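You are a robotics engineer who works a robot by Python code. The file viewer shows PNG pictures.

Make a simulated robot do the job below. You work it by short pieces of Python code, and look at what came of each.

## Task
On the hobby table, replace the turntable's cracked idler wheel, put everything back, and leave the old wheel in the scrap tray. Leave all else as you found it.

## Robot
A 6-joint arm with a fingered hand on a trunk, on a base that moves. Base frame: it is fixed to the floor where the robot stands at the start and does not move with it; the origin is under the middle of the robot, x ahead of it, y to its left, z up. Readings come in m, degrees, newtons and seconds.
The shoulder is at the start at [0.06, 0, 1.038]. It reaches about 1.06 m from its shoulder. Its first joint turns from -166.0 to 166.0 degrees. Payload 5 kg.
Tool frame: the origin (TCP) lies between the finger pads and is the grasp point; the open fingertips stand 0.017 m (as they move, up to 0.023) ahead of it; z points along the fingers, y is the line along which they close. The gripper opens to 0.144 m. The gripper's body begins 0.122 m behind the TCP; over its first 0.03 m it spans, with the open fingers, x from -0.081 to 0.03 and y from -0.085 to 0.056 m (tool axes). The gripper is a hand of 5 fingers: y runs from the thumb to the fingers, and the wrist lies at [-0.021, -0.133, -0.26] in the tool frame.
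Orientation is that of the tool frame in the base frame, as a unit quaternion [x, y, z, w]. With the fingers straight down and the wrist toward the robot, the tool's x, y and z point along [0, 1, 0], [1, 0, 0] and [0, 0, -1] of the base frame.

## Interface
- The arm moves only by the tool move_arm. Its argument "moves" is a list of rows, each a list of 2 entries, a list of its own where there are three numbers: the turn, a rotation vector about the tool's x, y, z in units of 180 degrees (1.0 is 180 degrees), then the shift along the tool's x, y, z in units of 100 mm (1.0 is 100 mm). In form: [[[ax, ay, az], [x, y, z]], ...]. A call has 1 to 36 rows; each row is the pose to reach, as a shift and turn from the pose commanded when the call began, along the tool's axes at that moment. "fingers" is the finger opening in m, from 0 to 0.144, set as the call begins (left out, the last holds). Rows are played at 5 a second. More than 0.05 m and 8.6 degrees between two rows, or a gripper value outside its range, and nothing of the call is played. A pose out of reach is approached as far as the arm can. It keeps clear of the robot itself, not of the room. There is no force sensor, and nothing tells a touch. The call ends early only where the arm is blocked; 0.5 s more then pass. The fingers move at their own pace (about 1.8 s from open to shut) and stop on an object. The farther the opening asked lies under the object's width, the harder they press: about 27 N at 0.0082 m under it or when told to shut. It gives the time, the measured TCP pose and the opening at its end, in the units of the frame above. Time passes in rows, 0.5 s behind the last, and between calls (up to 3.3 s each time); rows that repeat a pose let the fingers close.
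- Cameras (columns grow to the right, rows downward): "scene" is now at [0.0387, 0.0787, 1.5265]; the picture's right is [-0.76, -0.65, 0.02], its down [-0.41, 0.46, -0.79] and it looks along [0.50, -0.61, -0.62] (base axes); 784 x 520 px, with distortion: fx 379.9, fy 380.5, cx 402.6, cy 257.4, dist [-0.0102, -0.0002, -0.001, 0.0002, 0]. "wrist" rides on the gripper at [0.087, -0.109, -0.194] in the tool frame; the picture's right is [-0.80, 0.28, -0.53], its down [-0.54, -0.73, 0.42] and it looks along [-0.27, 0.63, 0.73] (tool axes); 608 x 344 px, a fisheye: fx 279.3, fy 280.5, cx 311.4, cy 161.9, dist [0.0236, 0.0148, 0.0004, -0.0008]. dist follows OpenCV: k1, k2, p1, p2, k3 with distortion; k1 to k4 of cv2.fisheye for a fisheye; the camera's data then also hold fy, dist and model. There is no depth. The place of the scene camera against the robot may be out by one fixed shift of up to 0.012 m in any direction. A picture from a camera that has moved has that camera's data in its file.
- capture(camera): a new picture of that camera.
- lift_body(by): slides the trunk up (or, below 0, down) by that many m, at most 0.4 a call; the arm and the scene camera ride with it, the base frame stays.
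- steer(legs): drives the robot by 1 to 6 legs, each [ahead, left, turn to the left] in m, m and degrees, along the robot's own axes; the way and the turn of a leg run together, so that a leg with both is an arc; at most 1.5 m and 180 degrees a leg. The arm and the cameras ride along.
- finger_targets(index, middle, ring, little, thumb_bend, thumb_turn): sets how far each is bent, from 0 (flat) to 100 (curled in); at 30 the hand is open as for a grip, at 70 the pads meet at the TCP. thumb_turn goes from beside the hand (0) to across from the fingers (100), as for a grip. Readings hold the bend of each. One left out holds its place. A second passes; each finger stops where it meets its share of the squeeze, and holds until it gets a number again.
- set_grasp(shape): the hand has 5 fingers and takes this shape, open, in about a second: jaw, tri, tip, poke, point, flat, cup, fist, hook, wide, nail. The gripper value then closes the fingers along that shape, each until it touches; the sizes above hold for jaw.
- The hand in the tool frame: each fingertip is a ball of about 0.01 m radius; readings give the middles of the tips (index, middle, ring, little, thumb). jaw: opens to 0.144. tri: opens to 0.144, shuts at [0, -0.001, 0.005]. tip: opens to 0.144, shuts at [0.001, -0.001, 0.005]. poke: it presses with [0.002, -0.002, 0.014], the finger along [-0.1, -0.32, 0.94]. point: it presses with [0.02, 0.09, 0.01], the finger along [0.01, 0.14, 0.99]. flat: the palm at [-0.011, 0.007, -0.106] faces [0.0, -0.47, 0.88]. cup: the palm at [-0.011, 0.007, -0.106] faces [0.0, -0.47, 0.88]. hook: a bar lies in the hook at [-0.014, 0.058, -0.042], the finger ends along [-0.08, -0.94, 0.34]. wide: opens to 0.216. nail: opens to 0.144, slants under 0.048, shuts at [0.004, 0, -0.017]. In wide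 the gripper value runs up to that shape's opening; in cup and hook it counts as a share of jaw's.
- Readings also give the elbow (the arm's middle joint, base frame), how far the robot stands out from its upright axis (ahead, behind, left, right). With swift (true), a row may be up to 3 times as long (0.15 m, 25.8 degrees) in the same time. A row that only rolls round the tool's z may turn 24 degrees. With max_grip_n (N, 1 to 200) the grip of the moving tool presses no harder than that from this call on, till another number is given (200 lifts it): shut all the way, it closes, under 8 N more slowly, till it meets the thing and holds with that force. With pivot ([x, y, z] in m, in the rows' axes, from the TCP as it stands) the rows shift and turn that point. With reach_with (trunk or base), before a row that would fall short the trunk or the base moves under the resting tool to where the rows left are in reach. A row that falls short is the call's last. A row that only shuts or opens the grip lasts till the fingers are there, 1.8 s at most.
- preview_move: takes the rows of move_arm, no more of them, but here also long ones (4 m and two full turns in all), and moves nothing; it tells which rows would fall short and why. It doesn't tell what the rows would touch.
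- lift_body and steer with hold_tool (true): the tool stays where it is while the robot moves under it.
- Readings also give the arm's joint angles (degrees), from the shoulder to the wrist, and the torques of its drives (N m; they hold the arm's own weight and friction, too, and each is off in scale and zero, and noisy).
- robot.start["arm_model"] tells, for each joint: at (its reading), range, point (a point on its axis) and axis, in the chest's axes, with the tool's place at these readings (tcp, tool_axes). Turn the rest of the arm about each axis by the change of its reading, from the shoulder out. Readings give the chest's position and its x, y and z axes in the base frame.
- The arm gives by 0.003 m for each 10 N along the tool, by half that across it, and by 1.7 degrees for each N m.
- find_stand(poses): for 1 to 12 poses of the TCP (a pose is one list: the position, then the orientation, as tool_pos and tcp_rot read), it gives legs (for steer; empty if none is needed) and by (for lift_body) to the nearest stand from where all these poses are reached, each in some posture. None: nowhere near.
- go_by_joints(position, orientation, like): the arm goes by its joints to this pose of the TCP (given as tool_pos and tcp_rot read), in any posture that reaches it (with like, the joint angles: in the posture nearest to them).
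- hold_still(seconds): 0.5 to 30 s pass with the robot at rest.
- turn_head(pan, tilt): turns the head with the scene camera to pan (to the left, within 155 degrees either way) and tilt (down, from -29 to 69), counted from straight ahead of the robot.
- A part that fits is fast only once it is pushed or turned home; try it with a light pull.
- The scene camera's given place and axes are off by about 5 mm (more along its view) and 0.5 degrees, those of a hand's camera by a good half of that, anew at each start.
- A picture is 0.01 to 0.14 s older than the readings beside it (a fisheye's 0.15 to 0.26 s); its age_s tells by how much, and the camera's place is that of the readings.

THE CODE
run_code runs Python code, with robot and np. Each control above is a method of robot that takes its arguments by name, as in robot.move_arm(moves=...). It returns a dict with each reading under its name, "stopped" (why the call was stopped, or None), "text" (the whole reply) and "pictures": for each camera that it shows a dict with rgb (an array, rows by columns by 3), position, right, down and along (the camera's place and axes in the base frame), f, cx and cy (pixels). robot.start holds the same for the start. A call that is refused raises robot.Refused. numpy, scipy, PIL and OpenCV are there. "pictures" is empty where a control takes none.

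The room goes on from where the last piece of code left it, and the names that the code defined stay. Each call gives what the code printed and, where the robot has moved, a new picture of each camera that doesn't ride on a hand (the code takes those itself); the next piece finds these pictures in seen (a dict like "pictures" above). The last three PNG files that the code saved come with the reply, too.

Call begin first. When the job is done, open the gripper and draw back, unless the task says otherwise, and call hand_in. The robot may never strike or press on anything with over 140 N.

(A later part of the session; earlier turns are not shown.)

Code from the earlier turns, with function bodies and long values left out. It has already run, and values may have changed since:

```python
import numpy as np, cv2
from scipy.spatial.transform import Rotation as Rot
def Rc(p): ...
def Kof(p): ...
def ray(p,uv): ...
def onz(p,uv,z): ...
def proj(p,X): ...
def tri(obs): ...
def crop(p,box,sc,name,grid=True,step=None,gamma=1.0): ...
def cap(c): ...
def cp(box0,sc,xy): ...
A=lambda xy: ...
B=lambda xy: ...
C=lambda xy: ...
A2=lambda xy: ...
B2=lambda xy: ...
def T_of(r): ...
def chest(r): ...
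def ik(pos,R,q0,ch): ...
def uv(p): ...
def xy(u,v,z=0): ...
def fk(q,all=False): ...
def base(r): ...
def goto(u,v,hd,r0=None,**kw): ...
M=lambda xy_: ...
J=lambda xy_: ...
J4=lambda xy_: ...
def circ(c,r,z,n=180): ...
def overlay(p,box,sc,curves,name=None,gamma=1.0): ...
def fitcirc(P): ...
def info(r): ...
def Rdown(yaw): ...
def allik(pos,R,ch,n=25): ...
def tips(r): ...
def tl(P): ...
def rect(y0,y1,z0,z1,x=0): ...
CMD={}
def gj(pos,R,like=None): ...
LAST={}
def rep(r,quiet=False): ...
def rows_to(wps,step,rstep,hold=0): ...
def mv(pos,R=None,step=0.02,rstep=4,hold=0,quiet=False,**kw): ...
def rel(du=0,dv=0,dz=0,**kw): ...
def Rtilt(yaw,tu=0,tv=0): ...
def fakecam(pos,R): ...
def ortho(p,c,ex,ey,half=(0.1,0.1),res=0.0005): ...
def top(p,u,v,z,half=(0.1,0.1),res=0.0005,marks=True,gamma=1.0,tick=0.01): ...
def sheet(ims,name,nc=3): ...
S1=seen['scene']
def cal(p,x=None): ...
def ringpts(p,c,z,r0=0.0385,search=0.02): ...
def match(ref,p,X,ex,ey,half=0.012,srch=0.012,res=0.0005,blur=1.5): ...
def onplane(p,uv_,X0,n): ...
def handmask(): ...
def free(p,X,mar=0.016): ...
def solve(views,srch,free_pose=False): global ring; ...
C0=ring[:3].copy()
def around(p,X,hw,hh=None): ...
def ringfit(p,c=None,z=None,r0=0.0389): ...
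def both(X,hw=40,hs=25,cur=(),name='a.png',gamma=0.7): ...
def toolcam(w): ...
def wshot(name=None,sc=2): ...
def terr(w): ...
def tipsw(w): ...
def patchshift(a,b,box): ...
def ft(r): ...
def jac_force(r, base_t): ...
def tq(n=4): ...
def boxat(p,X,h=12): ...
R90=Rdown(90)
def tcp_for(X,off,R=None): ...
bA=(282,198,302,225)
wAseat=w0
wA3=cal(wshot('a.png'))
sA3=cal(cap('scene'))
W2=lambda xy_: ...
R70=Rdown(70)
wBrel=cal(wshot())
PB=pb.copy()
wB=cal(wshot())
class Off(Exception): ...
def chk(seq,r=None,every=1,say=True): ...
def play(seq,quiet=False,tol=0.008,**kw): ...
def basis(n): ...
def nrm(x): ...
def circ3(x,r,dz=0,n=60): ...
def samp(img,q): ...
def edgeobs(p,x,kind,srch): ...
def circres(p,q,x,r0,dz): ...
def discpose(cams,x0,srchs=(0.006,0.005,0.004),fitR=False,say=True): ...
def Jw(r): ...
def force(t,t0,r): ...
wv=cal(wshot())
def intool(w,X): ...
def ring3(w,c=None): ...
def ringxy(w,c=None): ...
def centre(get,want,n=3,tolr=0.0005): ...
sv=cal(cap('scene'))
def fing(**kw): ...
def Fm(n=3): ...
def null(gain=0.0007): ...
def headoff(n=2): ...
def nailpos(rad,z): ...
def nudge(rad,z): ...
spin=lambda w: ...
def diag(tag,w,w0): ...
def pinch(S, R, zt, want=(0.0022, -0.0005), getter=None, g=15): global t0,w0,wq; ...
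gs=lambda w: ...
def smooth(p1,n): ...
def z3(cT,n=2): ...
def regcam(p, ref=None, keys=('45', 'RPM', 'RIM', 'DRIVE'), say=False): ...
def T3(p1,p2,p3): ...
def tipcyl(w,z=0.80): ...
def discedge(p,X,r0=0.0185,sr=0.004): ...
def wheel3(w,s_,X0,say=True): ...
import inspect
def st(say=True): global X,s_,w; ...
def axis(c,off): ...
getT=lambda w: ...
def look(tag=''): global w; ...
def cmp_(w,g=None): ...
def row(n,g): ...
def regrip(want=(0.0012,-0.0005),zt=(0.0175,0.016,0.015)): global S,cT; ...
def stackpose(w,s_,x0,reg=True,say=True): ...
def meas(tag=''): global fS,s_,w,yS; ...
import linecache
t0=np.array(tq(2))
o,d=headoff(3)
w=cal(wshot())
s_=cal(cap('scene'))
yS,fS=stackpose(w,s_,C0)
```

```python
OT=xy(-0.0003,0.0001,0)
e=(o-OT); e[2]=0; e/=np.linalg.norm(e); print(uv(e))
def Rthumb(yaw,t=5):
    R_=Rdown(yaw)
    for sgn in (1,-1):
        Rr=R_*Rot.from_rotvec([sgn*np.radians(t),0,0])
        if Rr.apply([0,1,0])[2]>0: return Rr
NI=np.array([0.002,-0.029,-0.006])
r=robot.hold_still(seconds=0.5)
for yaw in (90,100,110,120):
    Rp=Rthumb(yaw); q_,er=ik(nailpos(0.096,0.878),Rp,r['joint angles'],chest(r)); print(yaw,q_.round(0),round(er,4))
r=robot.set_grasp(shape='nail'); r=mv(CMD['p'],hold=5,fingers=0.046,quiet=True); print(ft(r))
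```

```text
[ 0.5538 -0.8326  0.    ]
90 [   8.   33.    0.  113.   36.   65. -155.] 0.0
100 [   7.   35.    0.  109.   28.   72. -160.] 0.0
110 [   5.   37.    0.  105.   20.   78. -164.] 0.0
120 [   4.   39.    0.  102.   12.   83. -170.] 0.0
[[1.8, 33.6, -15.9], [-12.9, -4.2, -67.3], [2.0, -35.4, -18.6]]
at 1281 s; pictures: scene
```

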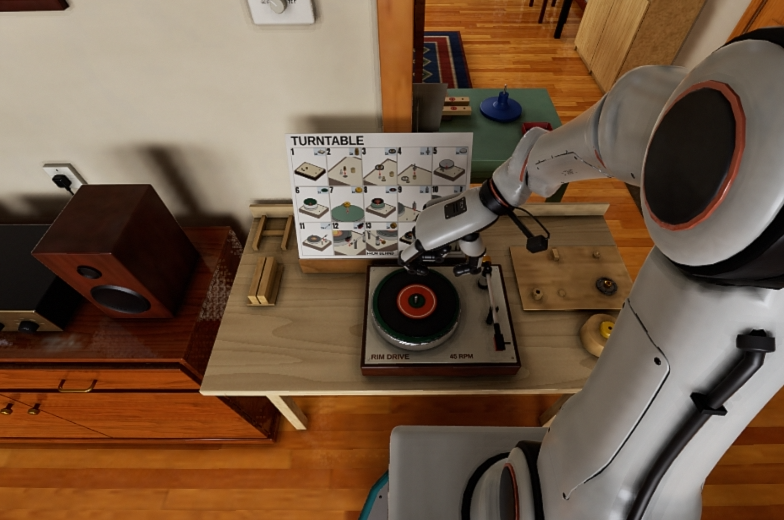

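```python
Rp=Rthumb(105); NI=np.array([0.002,-0.029,-0.006])
r=mv(nailpos(0.098,0.95),Rp,quiet=True); r=mv(nailpos(0.098,0.90),step=0.008,quiet=True); r=mv(nailpos(0.098,0.885),step=0.004,hold=1); t0=tq(4)
for z in (0.883,0.8815,0.880,0.879,0.878,0.877):
    r=mv(nailpos(0.098,z),step=0.002,quiet=True); F=Fm(3); w=cal(wshot()); print(z,F.round(1),ft(r)[2],uv(w['tool'][0]+w['tool'][1].apply(NI)).round(4))
    if F[2]>1.0: break
zt=z
w,s_=both(C0+e*0.09,40,20,[tipsw(wshot())[[0,4]]],gamma=0.6)
```

```text
t 1285.3 uv [ 0.681  -0.1579  0.8822] err mm [ 1.3 -0.1  0.6] deg [ 0.01  0.11 -0.29] w 0.0449 stop None q [6.4, 34.9, 0.0, 107.1, 22.8, 75.6, -161.5]
0.883 [ 0.1 -0.2  0.3] [2.0, -35.4, -18.6] [ 0.686  -0.1862  0.8816]
0.8815 [ 0.1  0.2 -0.3] [2.0, -35.4, -18.6] [ 0.6852 -0.1862  0.8827]
0.88 [ 0.1  0.1 -0.1] [2.0, -35.4, -18.6] [ 0.6843 -0.1863  0.8792]
0.879 [ 0.1  0.3 -0.1] [2.0, -35.4, -18.6] [ 0.6839 -0.1874  0.8788]
0.878 [ 0.   0.3 -0.4] [2.0, -35.4, -18.6] [ 0.6857 -0.1857  0.8778]
0.877 [0.5 0.4 1.5] [2.0, -35.4, -18.6] [ 0.6861 -0.1859  0.8767]
at 1302 s; pictures: scene, a.png
```

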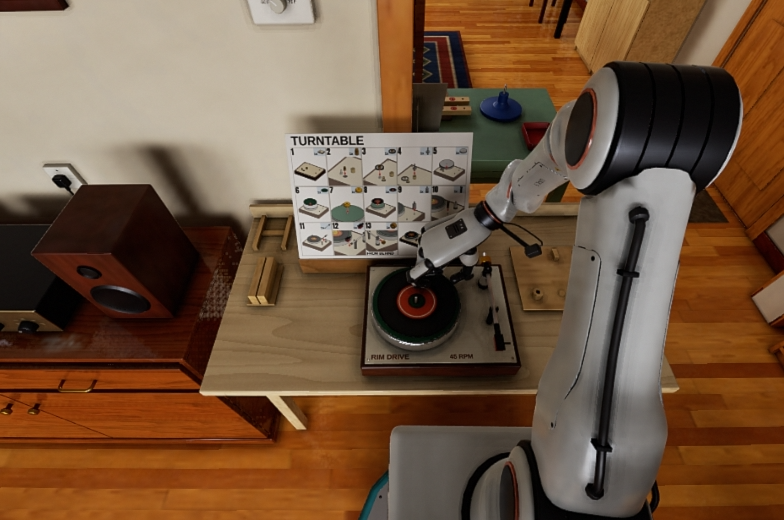

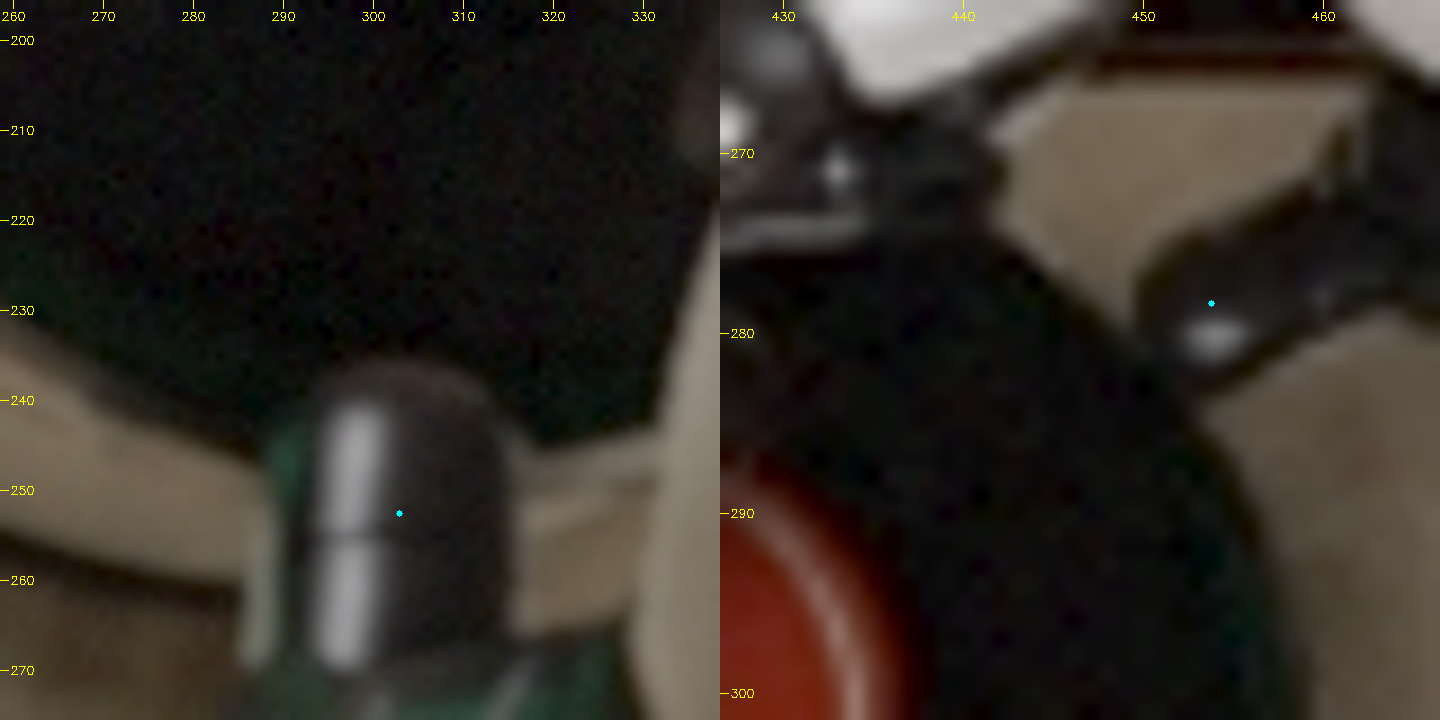

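```python
zt=0.8777
mv(nailpos(0.098,zt),step=0.001,quiet=True)
ob=headoff(3)[0]; print('in pose',uv(ob-OT)*1000, 'parked',uv(o-OT)*1000)
bias=ob-o
for rad in np.arange(0.0970,0.0895,-0.0005):
    mv(nailpos(rad,zt),step=0.001,quiet=True)
    oo=headoff(3)[0]-bias-OT; F=force(LAST['r']['joint torques'],t0,LAST['r'])
    print(round(rad,4),(uv(oo)*1000).round(2),round(oo@e*1000,2),F.round(1))
    if oo@e<0.00035: break
w,s_=both(C0+e*0.09,40,20,[tipsw(wshot())[[0,4]]],gamma=0.5)
```

```text
in pose [ 1.2403 -1.5972  0.    ] parked [ 1.0008 -1.5045  0.    ]
0.097 [ 0.94 -1.41  0.  ] 1.69 [ 0.1 -0.3  0.4]
0.0965 [ 0.67 -1.18  0.  ] 1.35 [ 0.8 -0.2 -0.2]
0.096 [ 0.57 -1.11  0.  ] 1.24 [ 1.4 -1.7  0.2]
0.0955 [ 0.72 -1.09  0.  ] 1.31 [ 1.2 -1.5 -0.1]
0.095 [ 0.47 -0.83  0.  ] 0.94 [ 1.4 -2.1 -0.7]
0.0945 [ 0.31 -0.55  0.  ] 0.63 [ 1.7 -2.5 -0.3]
0.094 [ 0.23 -0.38  0.  ] 0.44 [ 2.2 -4.1  1.2]
0.0935 [ 0.17 -0.43  0.  ] 0.45 [ 2.5 -3.5 -0.3]
0.093 [ 0.16 -0.51  0.  ] 0.52 [ 3.4 -6.8  1.5]
0.0925 [ 0.15 -0.57  0.  ] 0.56 [ 4.1 -6.7  0.4]
0.092 [ 0.31 -0.6   0.  ] 0.67 [ 5.1 -8.   0.6]
0.0915 [ 0.27 -0.48  0.  ] 0.55 [ 5.2 -8.6  1. ]
0.091 [ 0.31 -0.54  0.  ] 0.63 [ 5.2 -9.4  0.6]
0.0905 [ 0.51 -0.69  0.  ] 0.86 [  5.2 -10.1   1.5]
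0.09 [ 0.43 -0.65  0.  ] 0.78 [  6.  -11.8   1.7]
0.0895 [ 0.34 -0.6   0.  ] 0.69 [  6.8 -11.1   0.4]
at 1311 s; pictures: scene, a.png
```

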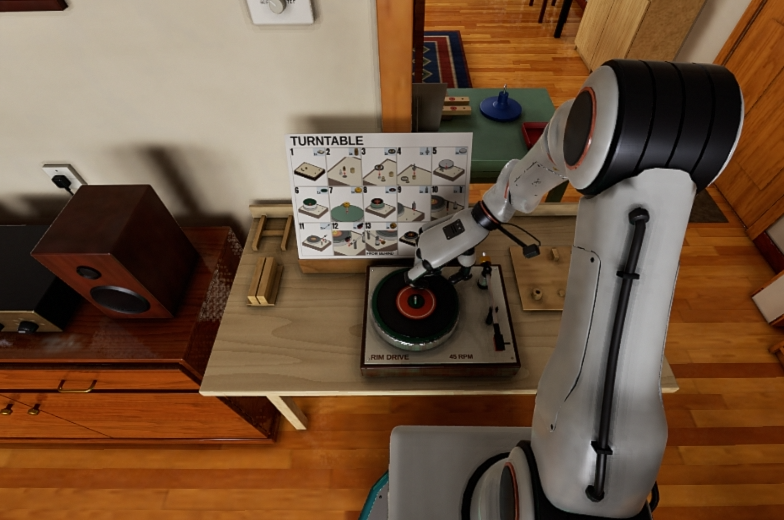

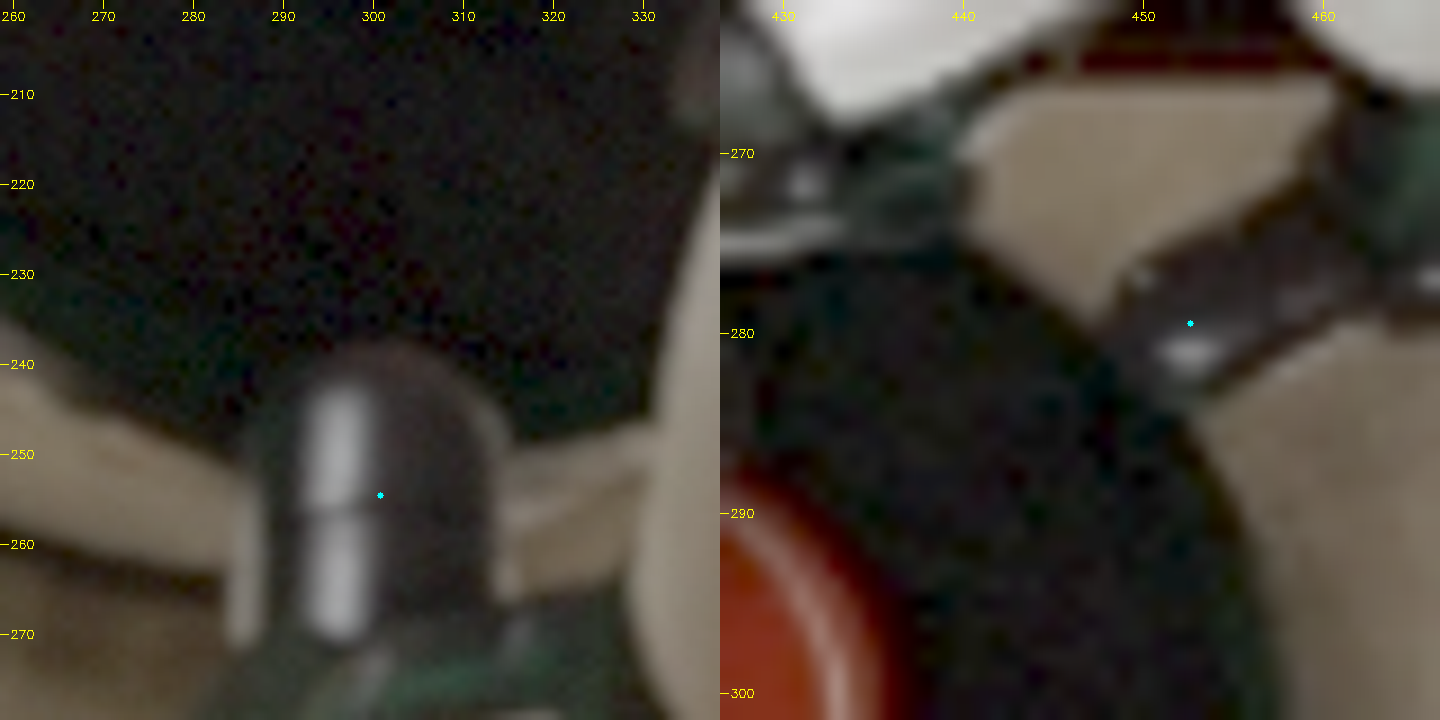

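```python
mv(nailpos(0.099,zt),step=0.002,quiet=True); print(Fm(2).round(1))
mv(nailpos(0.099,0.92),step=0.006,quiet=True)
mv(xy(0.63,-0.15,0.985),R90,hold=1,quiet=True)
o,d=headoff(3); print('offset',uv(o-OT)*1000,'deck',uv(d)*1000)
w=cal(wshot()); s_=cal(cap('scene')); yS,fS=stackpose(w,s_,C0)
sheet([crop(w,(150,100,390,340),3,None,gamma=0.7),crop(s_,(355,240,475,360),6,None,gamma=0.7)],'a.png',2)
```

```text
[ 1.3 -2.7  0.2]
offset [ 0.1872 -0.8893  0.    ] deck [ 0.7106 -0.4415  0.    ]
centre [-0.6 -0.2 -2.7] lean [-1.64 -1.69] ecc [ 2.5 -0.7] foot [ 0.4  0.8 -2.6] [(90, 78), (90, 53)] 0.43
at 1317 s; pictures: scene, a.png
```

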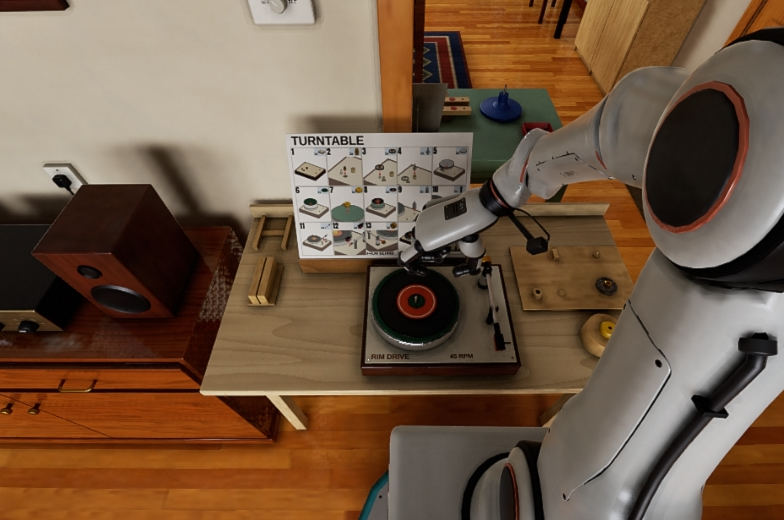

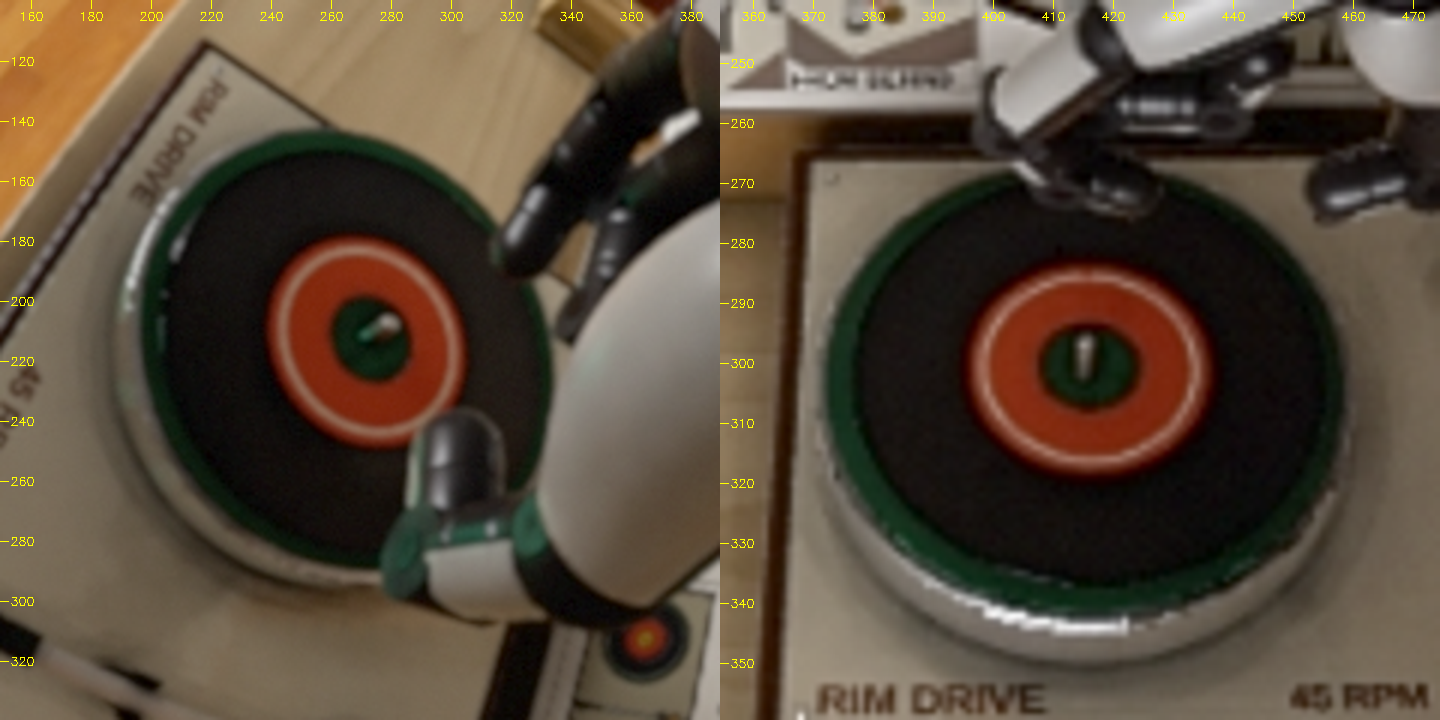

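```python
robot.hold_still(seconds=1.0)
w=cal(wshot()); s_=cal(cap('scene')); yS,fS=stackpose(w,s_,C0); regcam(w,say=True); regcam(s_,say=True)
def circles(p,name=''):
    p=regcam(p); x=np.r_[C0,0,0]
    a=edgeobs(p,x,'ring',0.005); b=edgeobs(p,x,'mat',0.006)
    ca,ra=fitcirc(onz(p,a,C0[2])); cb,rb=fitcirc(onz(p,b,C0[2]-0.002))
    print(name,'ring',(uv(ca-C0[:2])*1000).round(2),round(ra*1000,2),'mat',(uv(cb-C0[:2])*1000).round(2),round(rb*1000,2),len(a),len(b))
for n_,p_ in (('S1',cal(S1)),('sA3',sA3),('sv',sv),('now',s_),('wv',wv),('wA3',wA3),('wnow',w)): circles(p_,n_)
ims=[top(regcam(p_),uv(C0)[0],uv(C0)[1],C0[2]-0.001,(0.11,0.11),0.0003,gamma=0.6) for p_ in (w,s_)]
sheet(ims,'a.png',2)
```

```text
centre [-1.3  0.5 -0.5] lean [-0.7  -0.59] ecc [ 1.9 -1.1] foot [-0.9  0.8 -0.5] [(89, 74), (90, 53)] 0.24
reg 3 [-0.5017  1.0663  0.    ]
reg 4 [ 0.5032 -0.4463  0.    ]
S1 ring [-0.18  0.31] 38.97 mat [-1.89 -0.4 ] 96.96 90 69
sA3 ring [-0.44 -0.15] 38.93 mat [-2.71 -0.91] 96.85 81 51
sv ring [-0.25  0.13] 38.94 mat [-1.05 -0.2 ] 97.13 90 52
now ring [ 0.05 -0.71] 38.97 mat [-2.3  0.7] 97.13 90 55
wv ring [-0.2  -0.59] 38.78 mat [-0.44 -0.61] 95.28 76 74
wA3 ring [ 0.33 -0.66] 39.06 mat [-0.15 -1.04] 95.87 64 74
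wnow ring [ 0.62 -0.87] 39.07 mat [-0.61  0.22] 96.02 89 76
at 1318 s; pictures: scene, a.png
```

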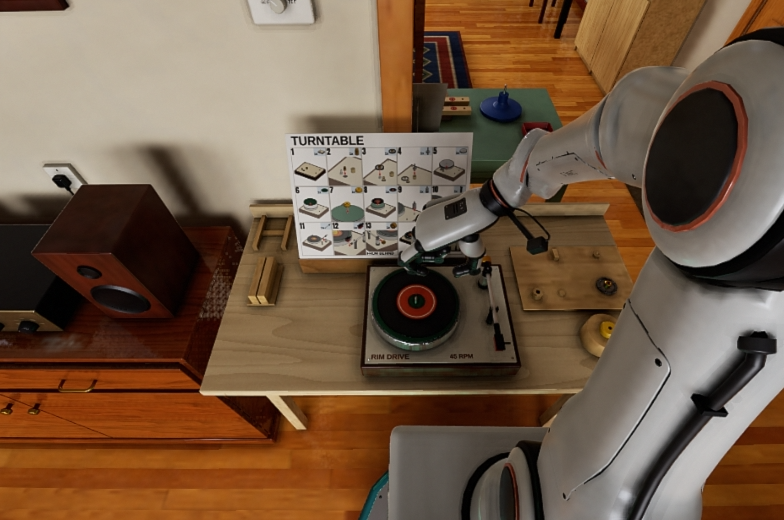

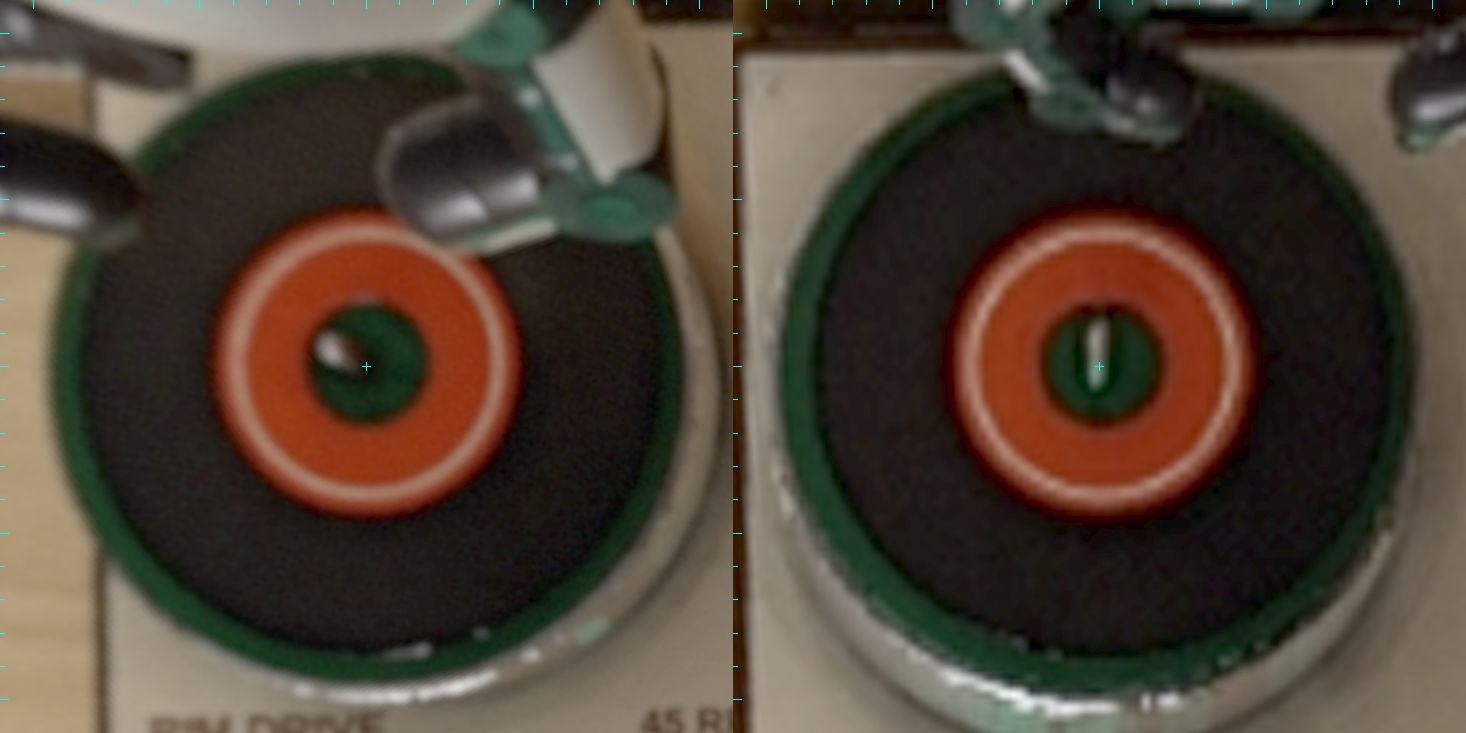

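```python
o,d=headoff(3); e=xy(0.45,-0.89,0); e/=np.linalg.norm(e)
Rp=Rthumb(108)
r=mv(nailpos(0.0935,0.95),Rp,quiet=True); r=mv(nailpos(0.0935,0.90),step=0.008,quiet=True); r=mv(nailpos(0.0935,0.887),step=0.004,hold=1,quiet=True); t0=tq(4)
for z in (0.885,0.8835,0.882,0.881,0.880,0.879,0.878):
    r=mv(nailpos(0.0935,z),step=0.002,quiet=True); F=Fm(3); w=cal(wshot()); print(z,F.round(1),uv(w['tool'][0]+w['tool'][1].apply(NI)).round(4),(uv(headoff(2)[0]-OT)*1000).round(2))
    if F[2]>0.8: break
zt=z
w,s_=both(C0+e*0.09,40,20,[tipsw(wshot())[[0,4]]],gamma=0.5)
```

```text
0.885 [-0.   0.1  0.1] [ 0.6737 -0.1892  0.8849] [ 0.37 -0.91  0.  ]
0.8835 [ 0.1  0.2 -0.2] [ 0.6728 -0.1878  0.8828] [ 0.45 -0.9   0.  ]
0.882 [ 0.1 -0.1  0.4] [ 0.6729 -0.1872  0.8822] [ 0.37 -0.87  0.  ]
0.881 [ 0.2 -0.1  0.2] [ 0.6745 -0.1889  0.8806] [ 0.17 -0.82  0.  ]
0.88 [ 0.3  0.2 -0. ] [ 0.6728 -0.1883  0.8803] [ 0.28 -0.82  0.  ]
0.879 [ 0.2 -0.1  0.4] [ 0.6732 -0.1894  0.8792] [ 0.36 -0.83  0.  ]
0.878 [ 0.4 -0.2  0.8] [ 0.6732 -0.1883  0.8787] [ 0.44 -0.98  0.  ]
at 1342 s; pictures: scene, a.png
```

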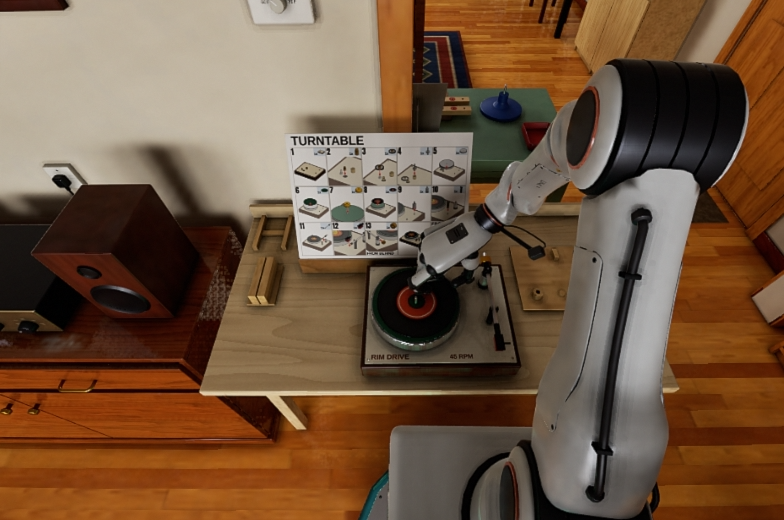

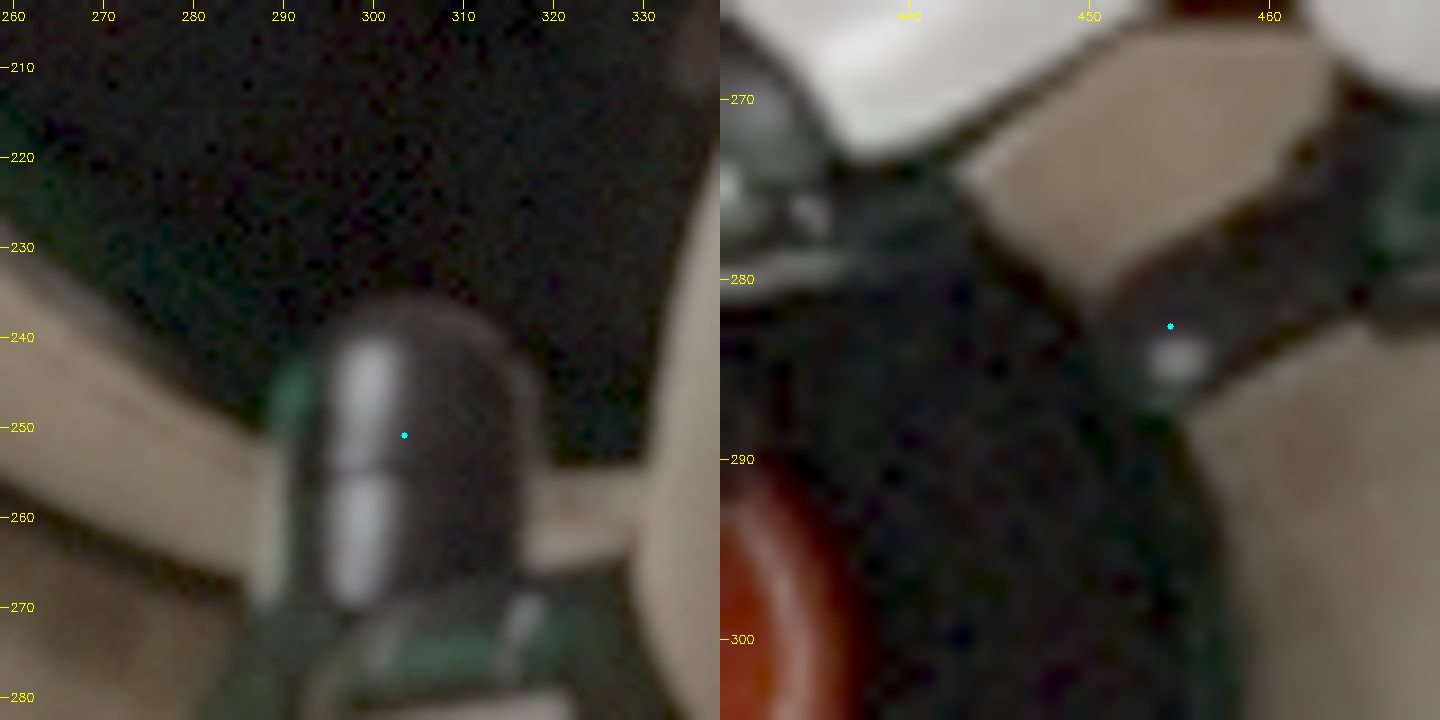

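```python
zt=0.8787
mv(nailpos(0.0935,zt),step=0.001,quiet=True)
ob=headoff(3)[0]; print('in pose',uv(ob-OT)*1000, 'parked',uv(o-OT)*1000)
bias=ob-o
for rad in np.arange(0.0930,0.0855,-0.0005):
    mv(nailpos(rad,zt),step=0.001,quiet=True)
    oo=headoff(3)[0]-bias-OT; F=Fm(2)
    print(round(rad,4),(uv(oo)*1000).round(2),round(oo@e*1000,2),F.round(1))
    if oo@e<0.0001 or np.linalg.norm(F)>2.0: break
w,s_=both(C0+e*0.09,40,20,[tipsw(wshot())[[0,4]]],gamma=0.5)
```

```text
in pose [ 0.4681 -0.9246  0.    ] parked [ 0.3316 -0.8443  0.    ]
0.093 [ 0.29 -0.84  0.  ] 0.88 [0.1 0.1 0.2]
0.0925 [ 0.26 -0.85  0.  ] 0.87 [ 0.1 -0.2  0.4]
0.092 [ 0.23 -0.83  0.  ] 0.85 [ 0.3 -0.3  0.6]
0.0915 [ 0.36 -0.83  0.  ] 0.9 [ 0.2  0.1 -0. ]
0.091 [ 0.36 -0.87  0.  ] 0.94 [ 0.4 -0.1  0.9]
0.0905 [ 0.28 -0.84  0.  ] 0.88 [ 0.3 -0.4  1. ]
0.09 [ 0.12 -0.81  0.  ] 0.78 [ 0.6 -0.1  0.8]
0.0895 [ 0.27 -0.8   0.  ] 0.84 [ 0.7 -0.3  0.4]
0.089 [-0.61  1.04  0.  ] -1.21 [ 0.  -0.1  0.6]
at 1361 s; pictures: scene, a.png
```

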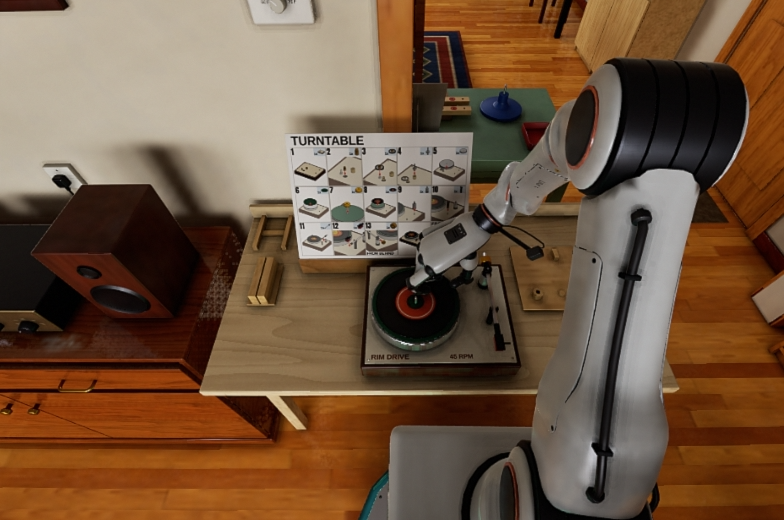

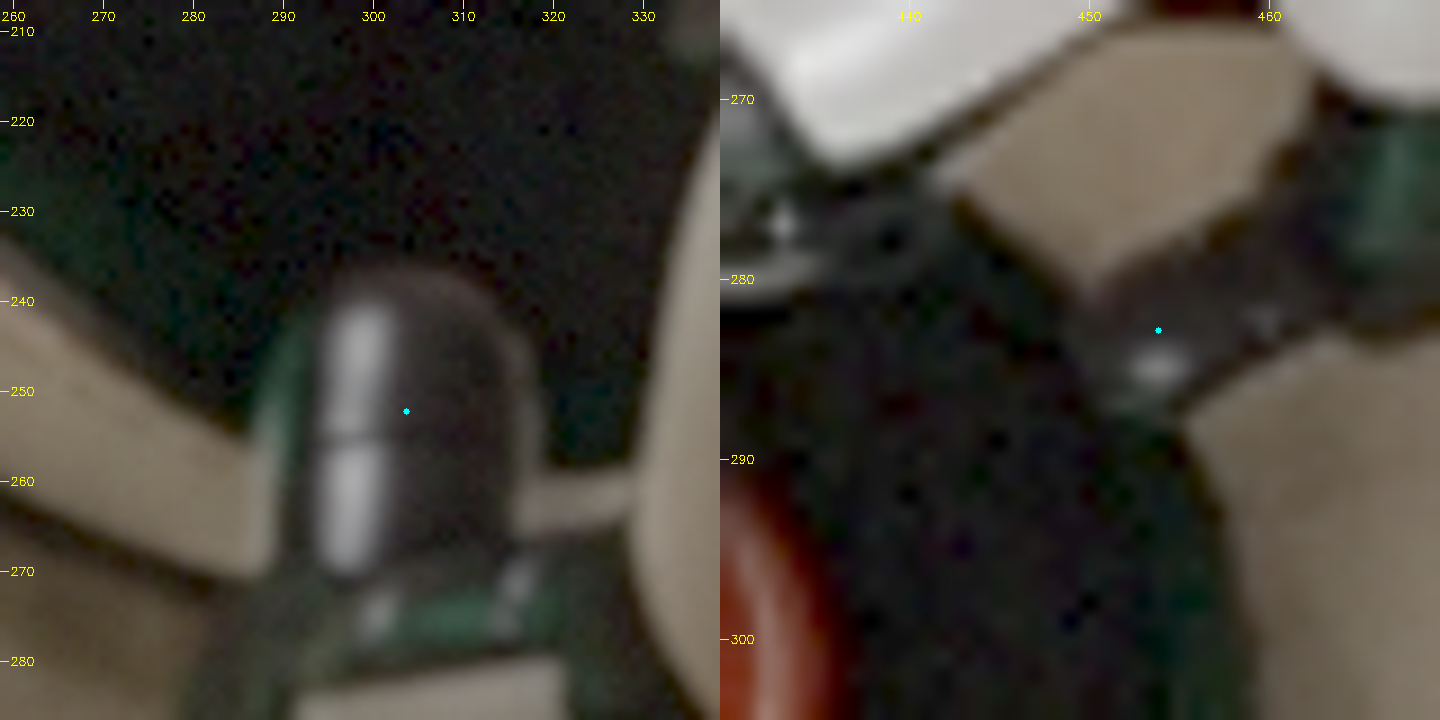

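```python
mv(nailpos(0.093,zt+0.002),step=0.002,quiet=True)
mv(nailpos(0.094,0.92),step=0.006,quiet=True)
mv(xy(0.63,-0.15,0.985),R90,hold=1,quiet=True); robot.hold_still(seconds=1.0)
o,d=headoff(3); print('offset',uv(o-OT)*1000,'deck',uv(d)*1000)
w=cal(wshot()); s_=cal(cap('scene')); yS,fS=stackpose(w,s_,C0)
circles(s_,'head'); circles(w,'wrist')
def avgshots(cam,n=6):
    L=[cap(cam) for i in range(n)]; p=dict(L[0]); p['rgb']=np.mean([l['rgb'].astype(float) for l in L],0).round().astype(np.uint8); return cal(p)
sAv=avgshots('scene')
ims=[top(regcam(p_),uv(C0)[0],uv(C0)[1],C0[2],(0.025,0.025),0.0001,gamma=0.7,tick=0.001) for p_ in (sA3,sv,sAv,wA3,wv,w)]
sheet(ims,'a.png',3)
```

```text
offset [-0.7519  1.5285  0.    ] deck [ 0.5128 -0.4386  0.    ]
centre [-1.3  0.1 -0.8] lean [-0.66 -0.46] ecc [0.8 1.4] foot [-1.   0.3 -0.8] [(90, 69), (90, 64)] 0.24
head ring [-0.98  1.63] 38.96 mat [-2.08  0.37] 97.29 90 71
wrist ring [-0.67  1.05] 38.99 mat [-0.82 -0.3 ] 95.88 87 74
at 1366 s; pictures: scene, a.png
```

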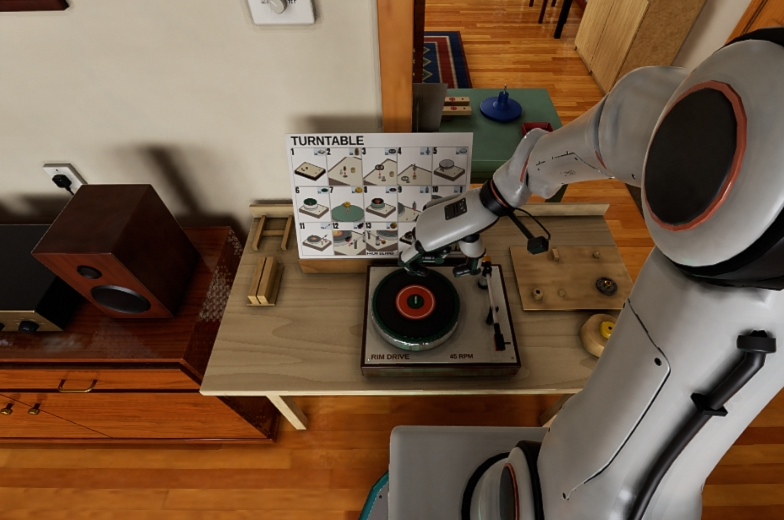

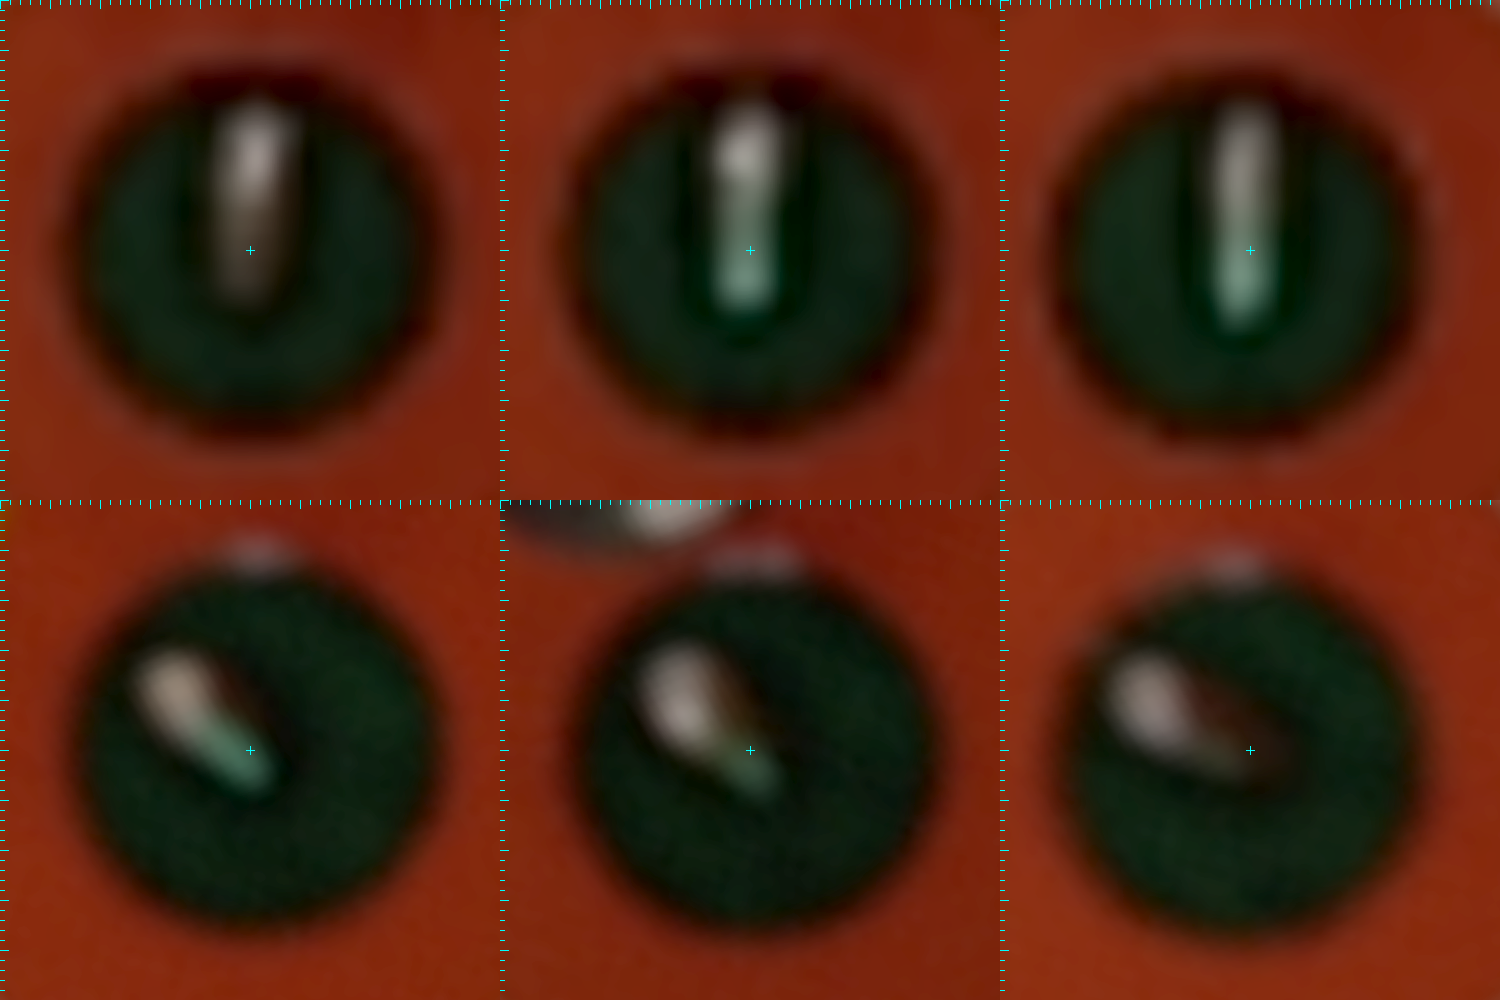

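```python
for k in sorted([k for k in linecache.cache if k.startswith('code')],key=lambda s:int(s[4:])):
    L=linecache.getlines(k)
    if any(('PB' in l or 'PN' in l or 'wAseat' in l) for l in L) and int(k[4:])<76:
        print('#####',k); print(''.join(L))
sheet([crop(g,(255,160,375,280),4,None,gamma=0.7) for g in (wAseat,wA3,wBrel,wB)],'a.png',4)
for g in (wAseat,wA3,wBrel,wB): print(uv(g['tool'][0]),g['r']['width'],ft(g['r']))
```

```text
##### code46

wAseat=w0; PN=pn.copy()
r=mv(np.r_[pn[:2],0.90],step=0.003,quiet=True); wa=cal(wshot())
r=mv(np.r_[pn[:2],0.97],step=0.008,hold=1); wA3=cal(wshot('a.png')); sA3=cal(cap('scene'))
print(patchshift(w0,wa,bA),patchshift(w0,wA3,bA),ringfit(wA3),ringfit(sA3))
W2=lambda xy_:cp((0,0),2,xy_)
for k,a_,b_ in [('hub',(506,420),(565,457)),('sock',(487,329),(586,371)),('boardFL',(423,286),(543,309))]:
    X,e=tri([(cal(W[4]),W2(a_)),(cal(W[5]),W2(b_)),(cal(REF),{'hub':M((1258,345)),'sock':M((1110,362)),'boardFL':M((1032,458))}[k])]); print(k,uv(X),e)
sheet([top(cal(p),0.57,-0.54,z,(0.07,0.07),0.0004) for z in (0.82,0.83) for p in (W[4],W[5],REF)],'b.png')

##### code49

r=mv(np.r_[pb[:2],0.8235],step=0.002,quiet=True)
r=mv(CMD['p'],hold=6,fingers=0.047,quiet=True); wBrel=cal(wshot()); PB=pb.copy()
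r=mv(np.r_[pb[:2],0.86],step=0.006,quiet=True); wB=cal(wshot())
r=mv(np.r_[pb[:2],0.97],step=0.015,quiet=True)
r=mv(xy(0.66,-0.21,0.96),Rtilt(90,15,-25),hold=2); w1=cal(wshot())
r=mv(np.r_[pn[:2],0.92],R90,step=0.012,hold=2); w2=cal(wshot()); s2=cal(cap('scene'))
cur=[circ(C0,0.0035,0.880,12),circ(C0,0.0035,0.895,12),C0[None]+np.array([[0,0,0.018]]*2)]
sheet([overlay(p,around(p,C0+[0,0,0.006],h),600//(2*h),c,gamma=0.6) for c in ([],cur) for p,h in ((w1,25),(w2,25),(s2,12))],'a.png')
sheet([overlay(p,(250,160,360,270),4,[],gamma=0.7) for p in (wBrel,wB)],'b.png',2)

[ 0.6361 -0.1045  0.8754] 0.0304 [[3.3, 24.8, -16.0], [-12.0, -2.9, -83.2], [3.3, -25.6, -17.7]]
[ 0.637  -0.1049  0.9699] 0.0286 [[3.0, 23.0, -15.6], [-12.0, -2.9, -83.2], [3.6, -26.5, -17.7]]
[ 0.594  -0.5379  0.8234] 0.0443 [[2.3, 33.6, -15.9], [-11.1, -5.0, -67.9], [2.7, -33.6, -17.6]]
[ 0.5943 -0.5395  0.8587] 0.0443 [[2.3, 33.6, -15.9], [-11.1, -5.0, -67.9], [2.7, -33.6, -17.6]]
at 1366 s; pictures: a.png
```

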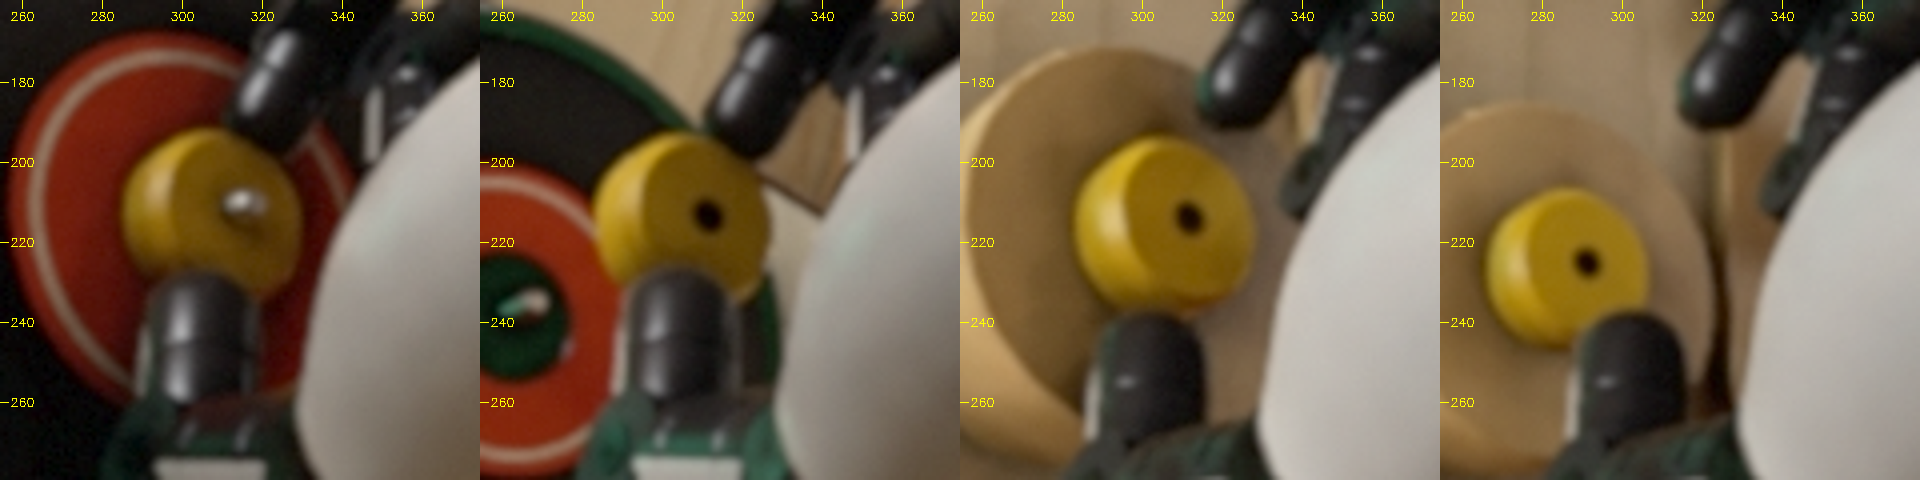

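```python
mv(xy(0.62,-0.17,0.985),R70,fingers=0.047,quiet=True)
mv(np.r_[PB[:2],0.975],R70,quiet=True)
mv(np.r_[PB[:2],0.86],step=0.012,hold=1,quiet=True); t0=tq(3)
w=cal(wshot()); print(bA,patchshift(wB,w,(268,205,310,240)),uv(w['tool'][0]),ft(w['r']))
mv(np.r_[PB[:2],0.830],step=0.004,quiet=True)
for z in (0.827,0.825,0.8235):
    mv(np.r_[PB[:2],z],step=0.002,quiet=True); F=Fm(2); w=cal(wshot()); print(z,F.round(1),patchshift(wBrel,w,(282,192,330,232)),uv(w['tool'][0]))
    if F[2]>1.5: break
sheet([crop(g,(255,160,375,280),6,None,gamma=0.7) for g in (w,wBrel)],'a.png',2)
```

```text
(282, 198, 302, 225) [ 0.22 -0.63] [ 0.5941 -0.5398  0.861 ] [[1.7, 33.7, -15.5], [-12.9, -4.2, -67.3], [2.3, -35.7, -18.1]]
0.827 [ 0.5 -0.2 -0.3] [-1.26  1.48] [ 0.5952 -0.5368  0.8271]
0.825 [ 0.5  0.1 -0.5] [0.65 0.59] [ 0.5936 -0.5392  0.8259]
0.8235 [ 0.5 -0.2 -0. ] [1.43 0.6 ] [ 0.5928 -0.5389  0.8241]
at 1385 s; pictures: scene, a.png
```

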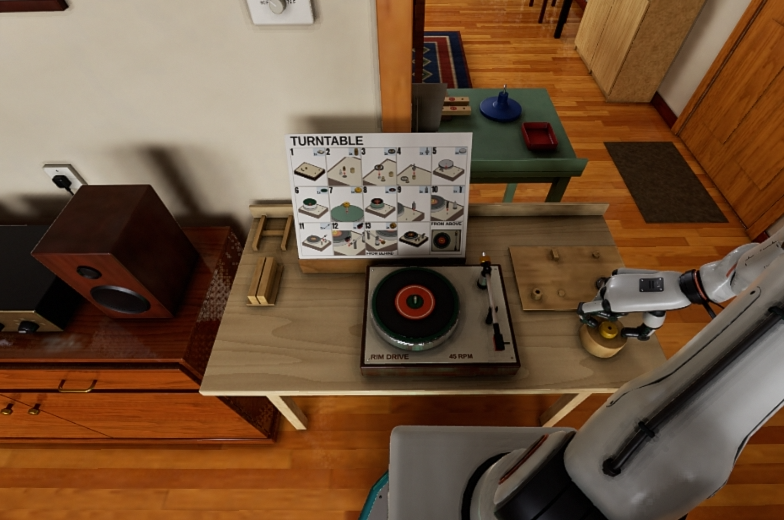

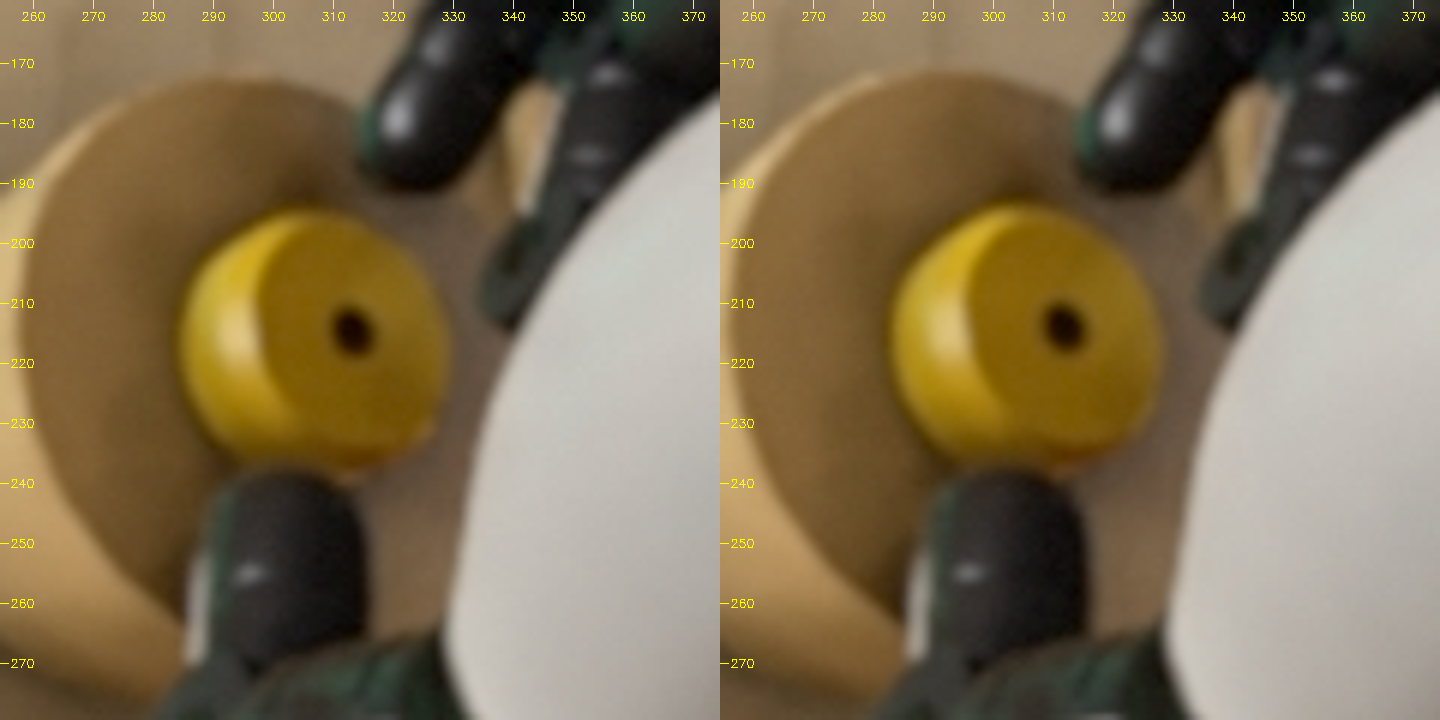

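```python
mv(np.r_[PB[:2],0.822],step=0.002,quiet=True); print(Fm(2).round(1))
r=mv(CMD['p'],hold=8,fingers=0.0,max_grip_n=8,quiet=True); wa0=cal(wshot()); print(r['width'],ft(r),Fm(2).round(1))
mv(np.r_[PB[:2],0.830],step=0.002,quiet=True); wa1=cal(wshot())
robot.hold_still(seconds=3); wa2=cal(wshot())
bA2=(284,196,330,222)
print(patchshift(wa0,wa1,bA2),patchshift(wa0,wa2,bA2),patchshift(wA3,wa2,bA2),wa2['r']['width'])
sheet([crop(g,(255,160,375,280),4,None,gamma=0.7) for g in (wa0,wa2,wA3)],'a.png',3)
```

```text
[ 0.6  0.1 -0.4]
0.0288 [[3.7, 24.4, -15.9], [-12.2, -4.1, -78.4], [2.6, -26.8, -18.5]] [ 0.9 -0.1  1.9]
[-0.76 -0.05] [-0.72  0.04] [1.01 1.39] 0.0287
at 1395 s; pictures: scene, a.png
```

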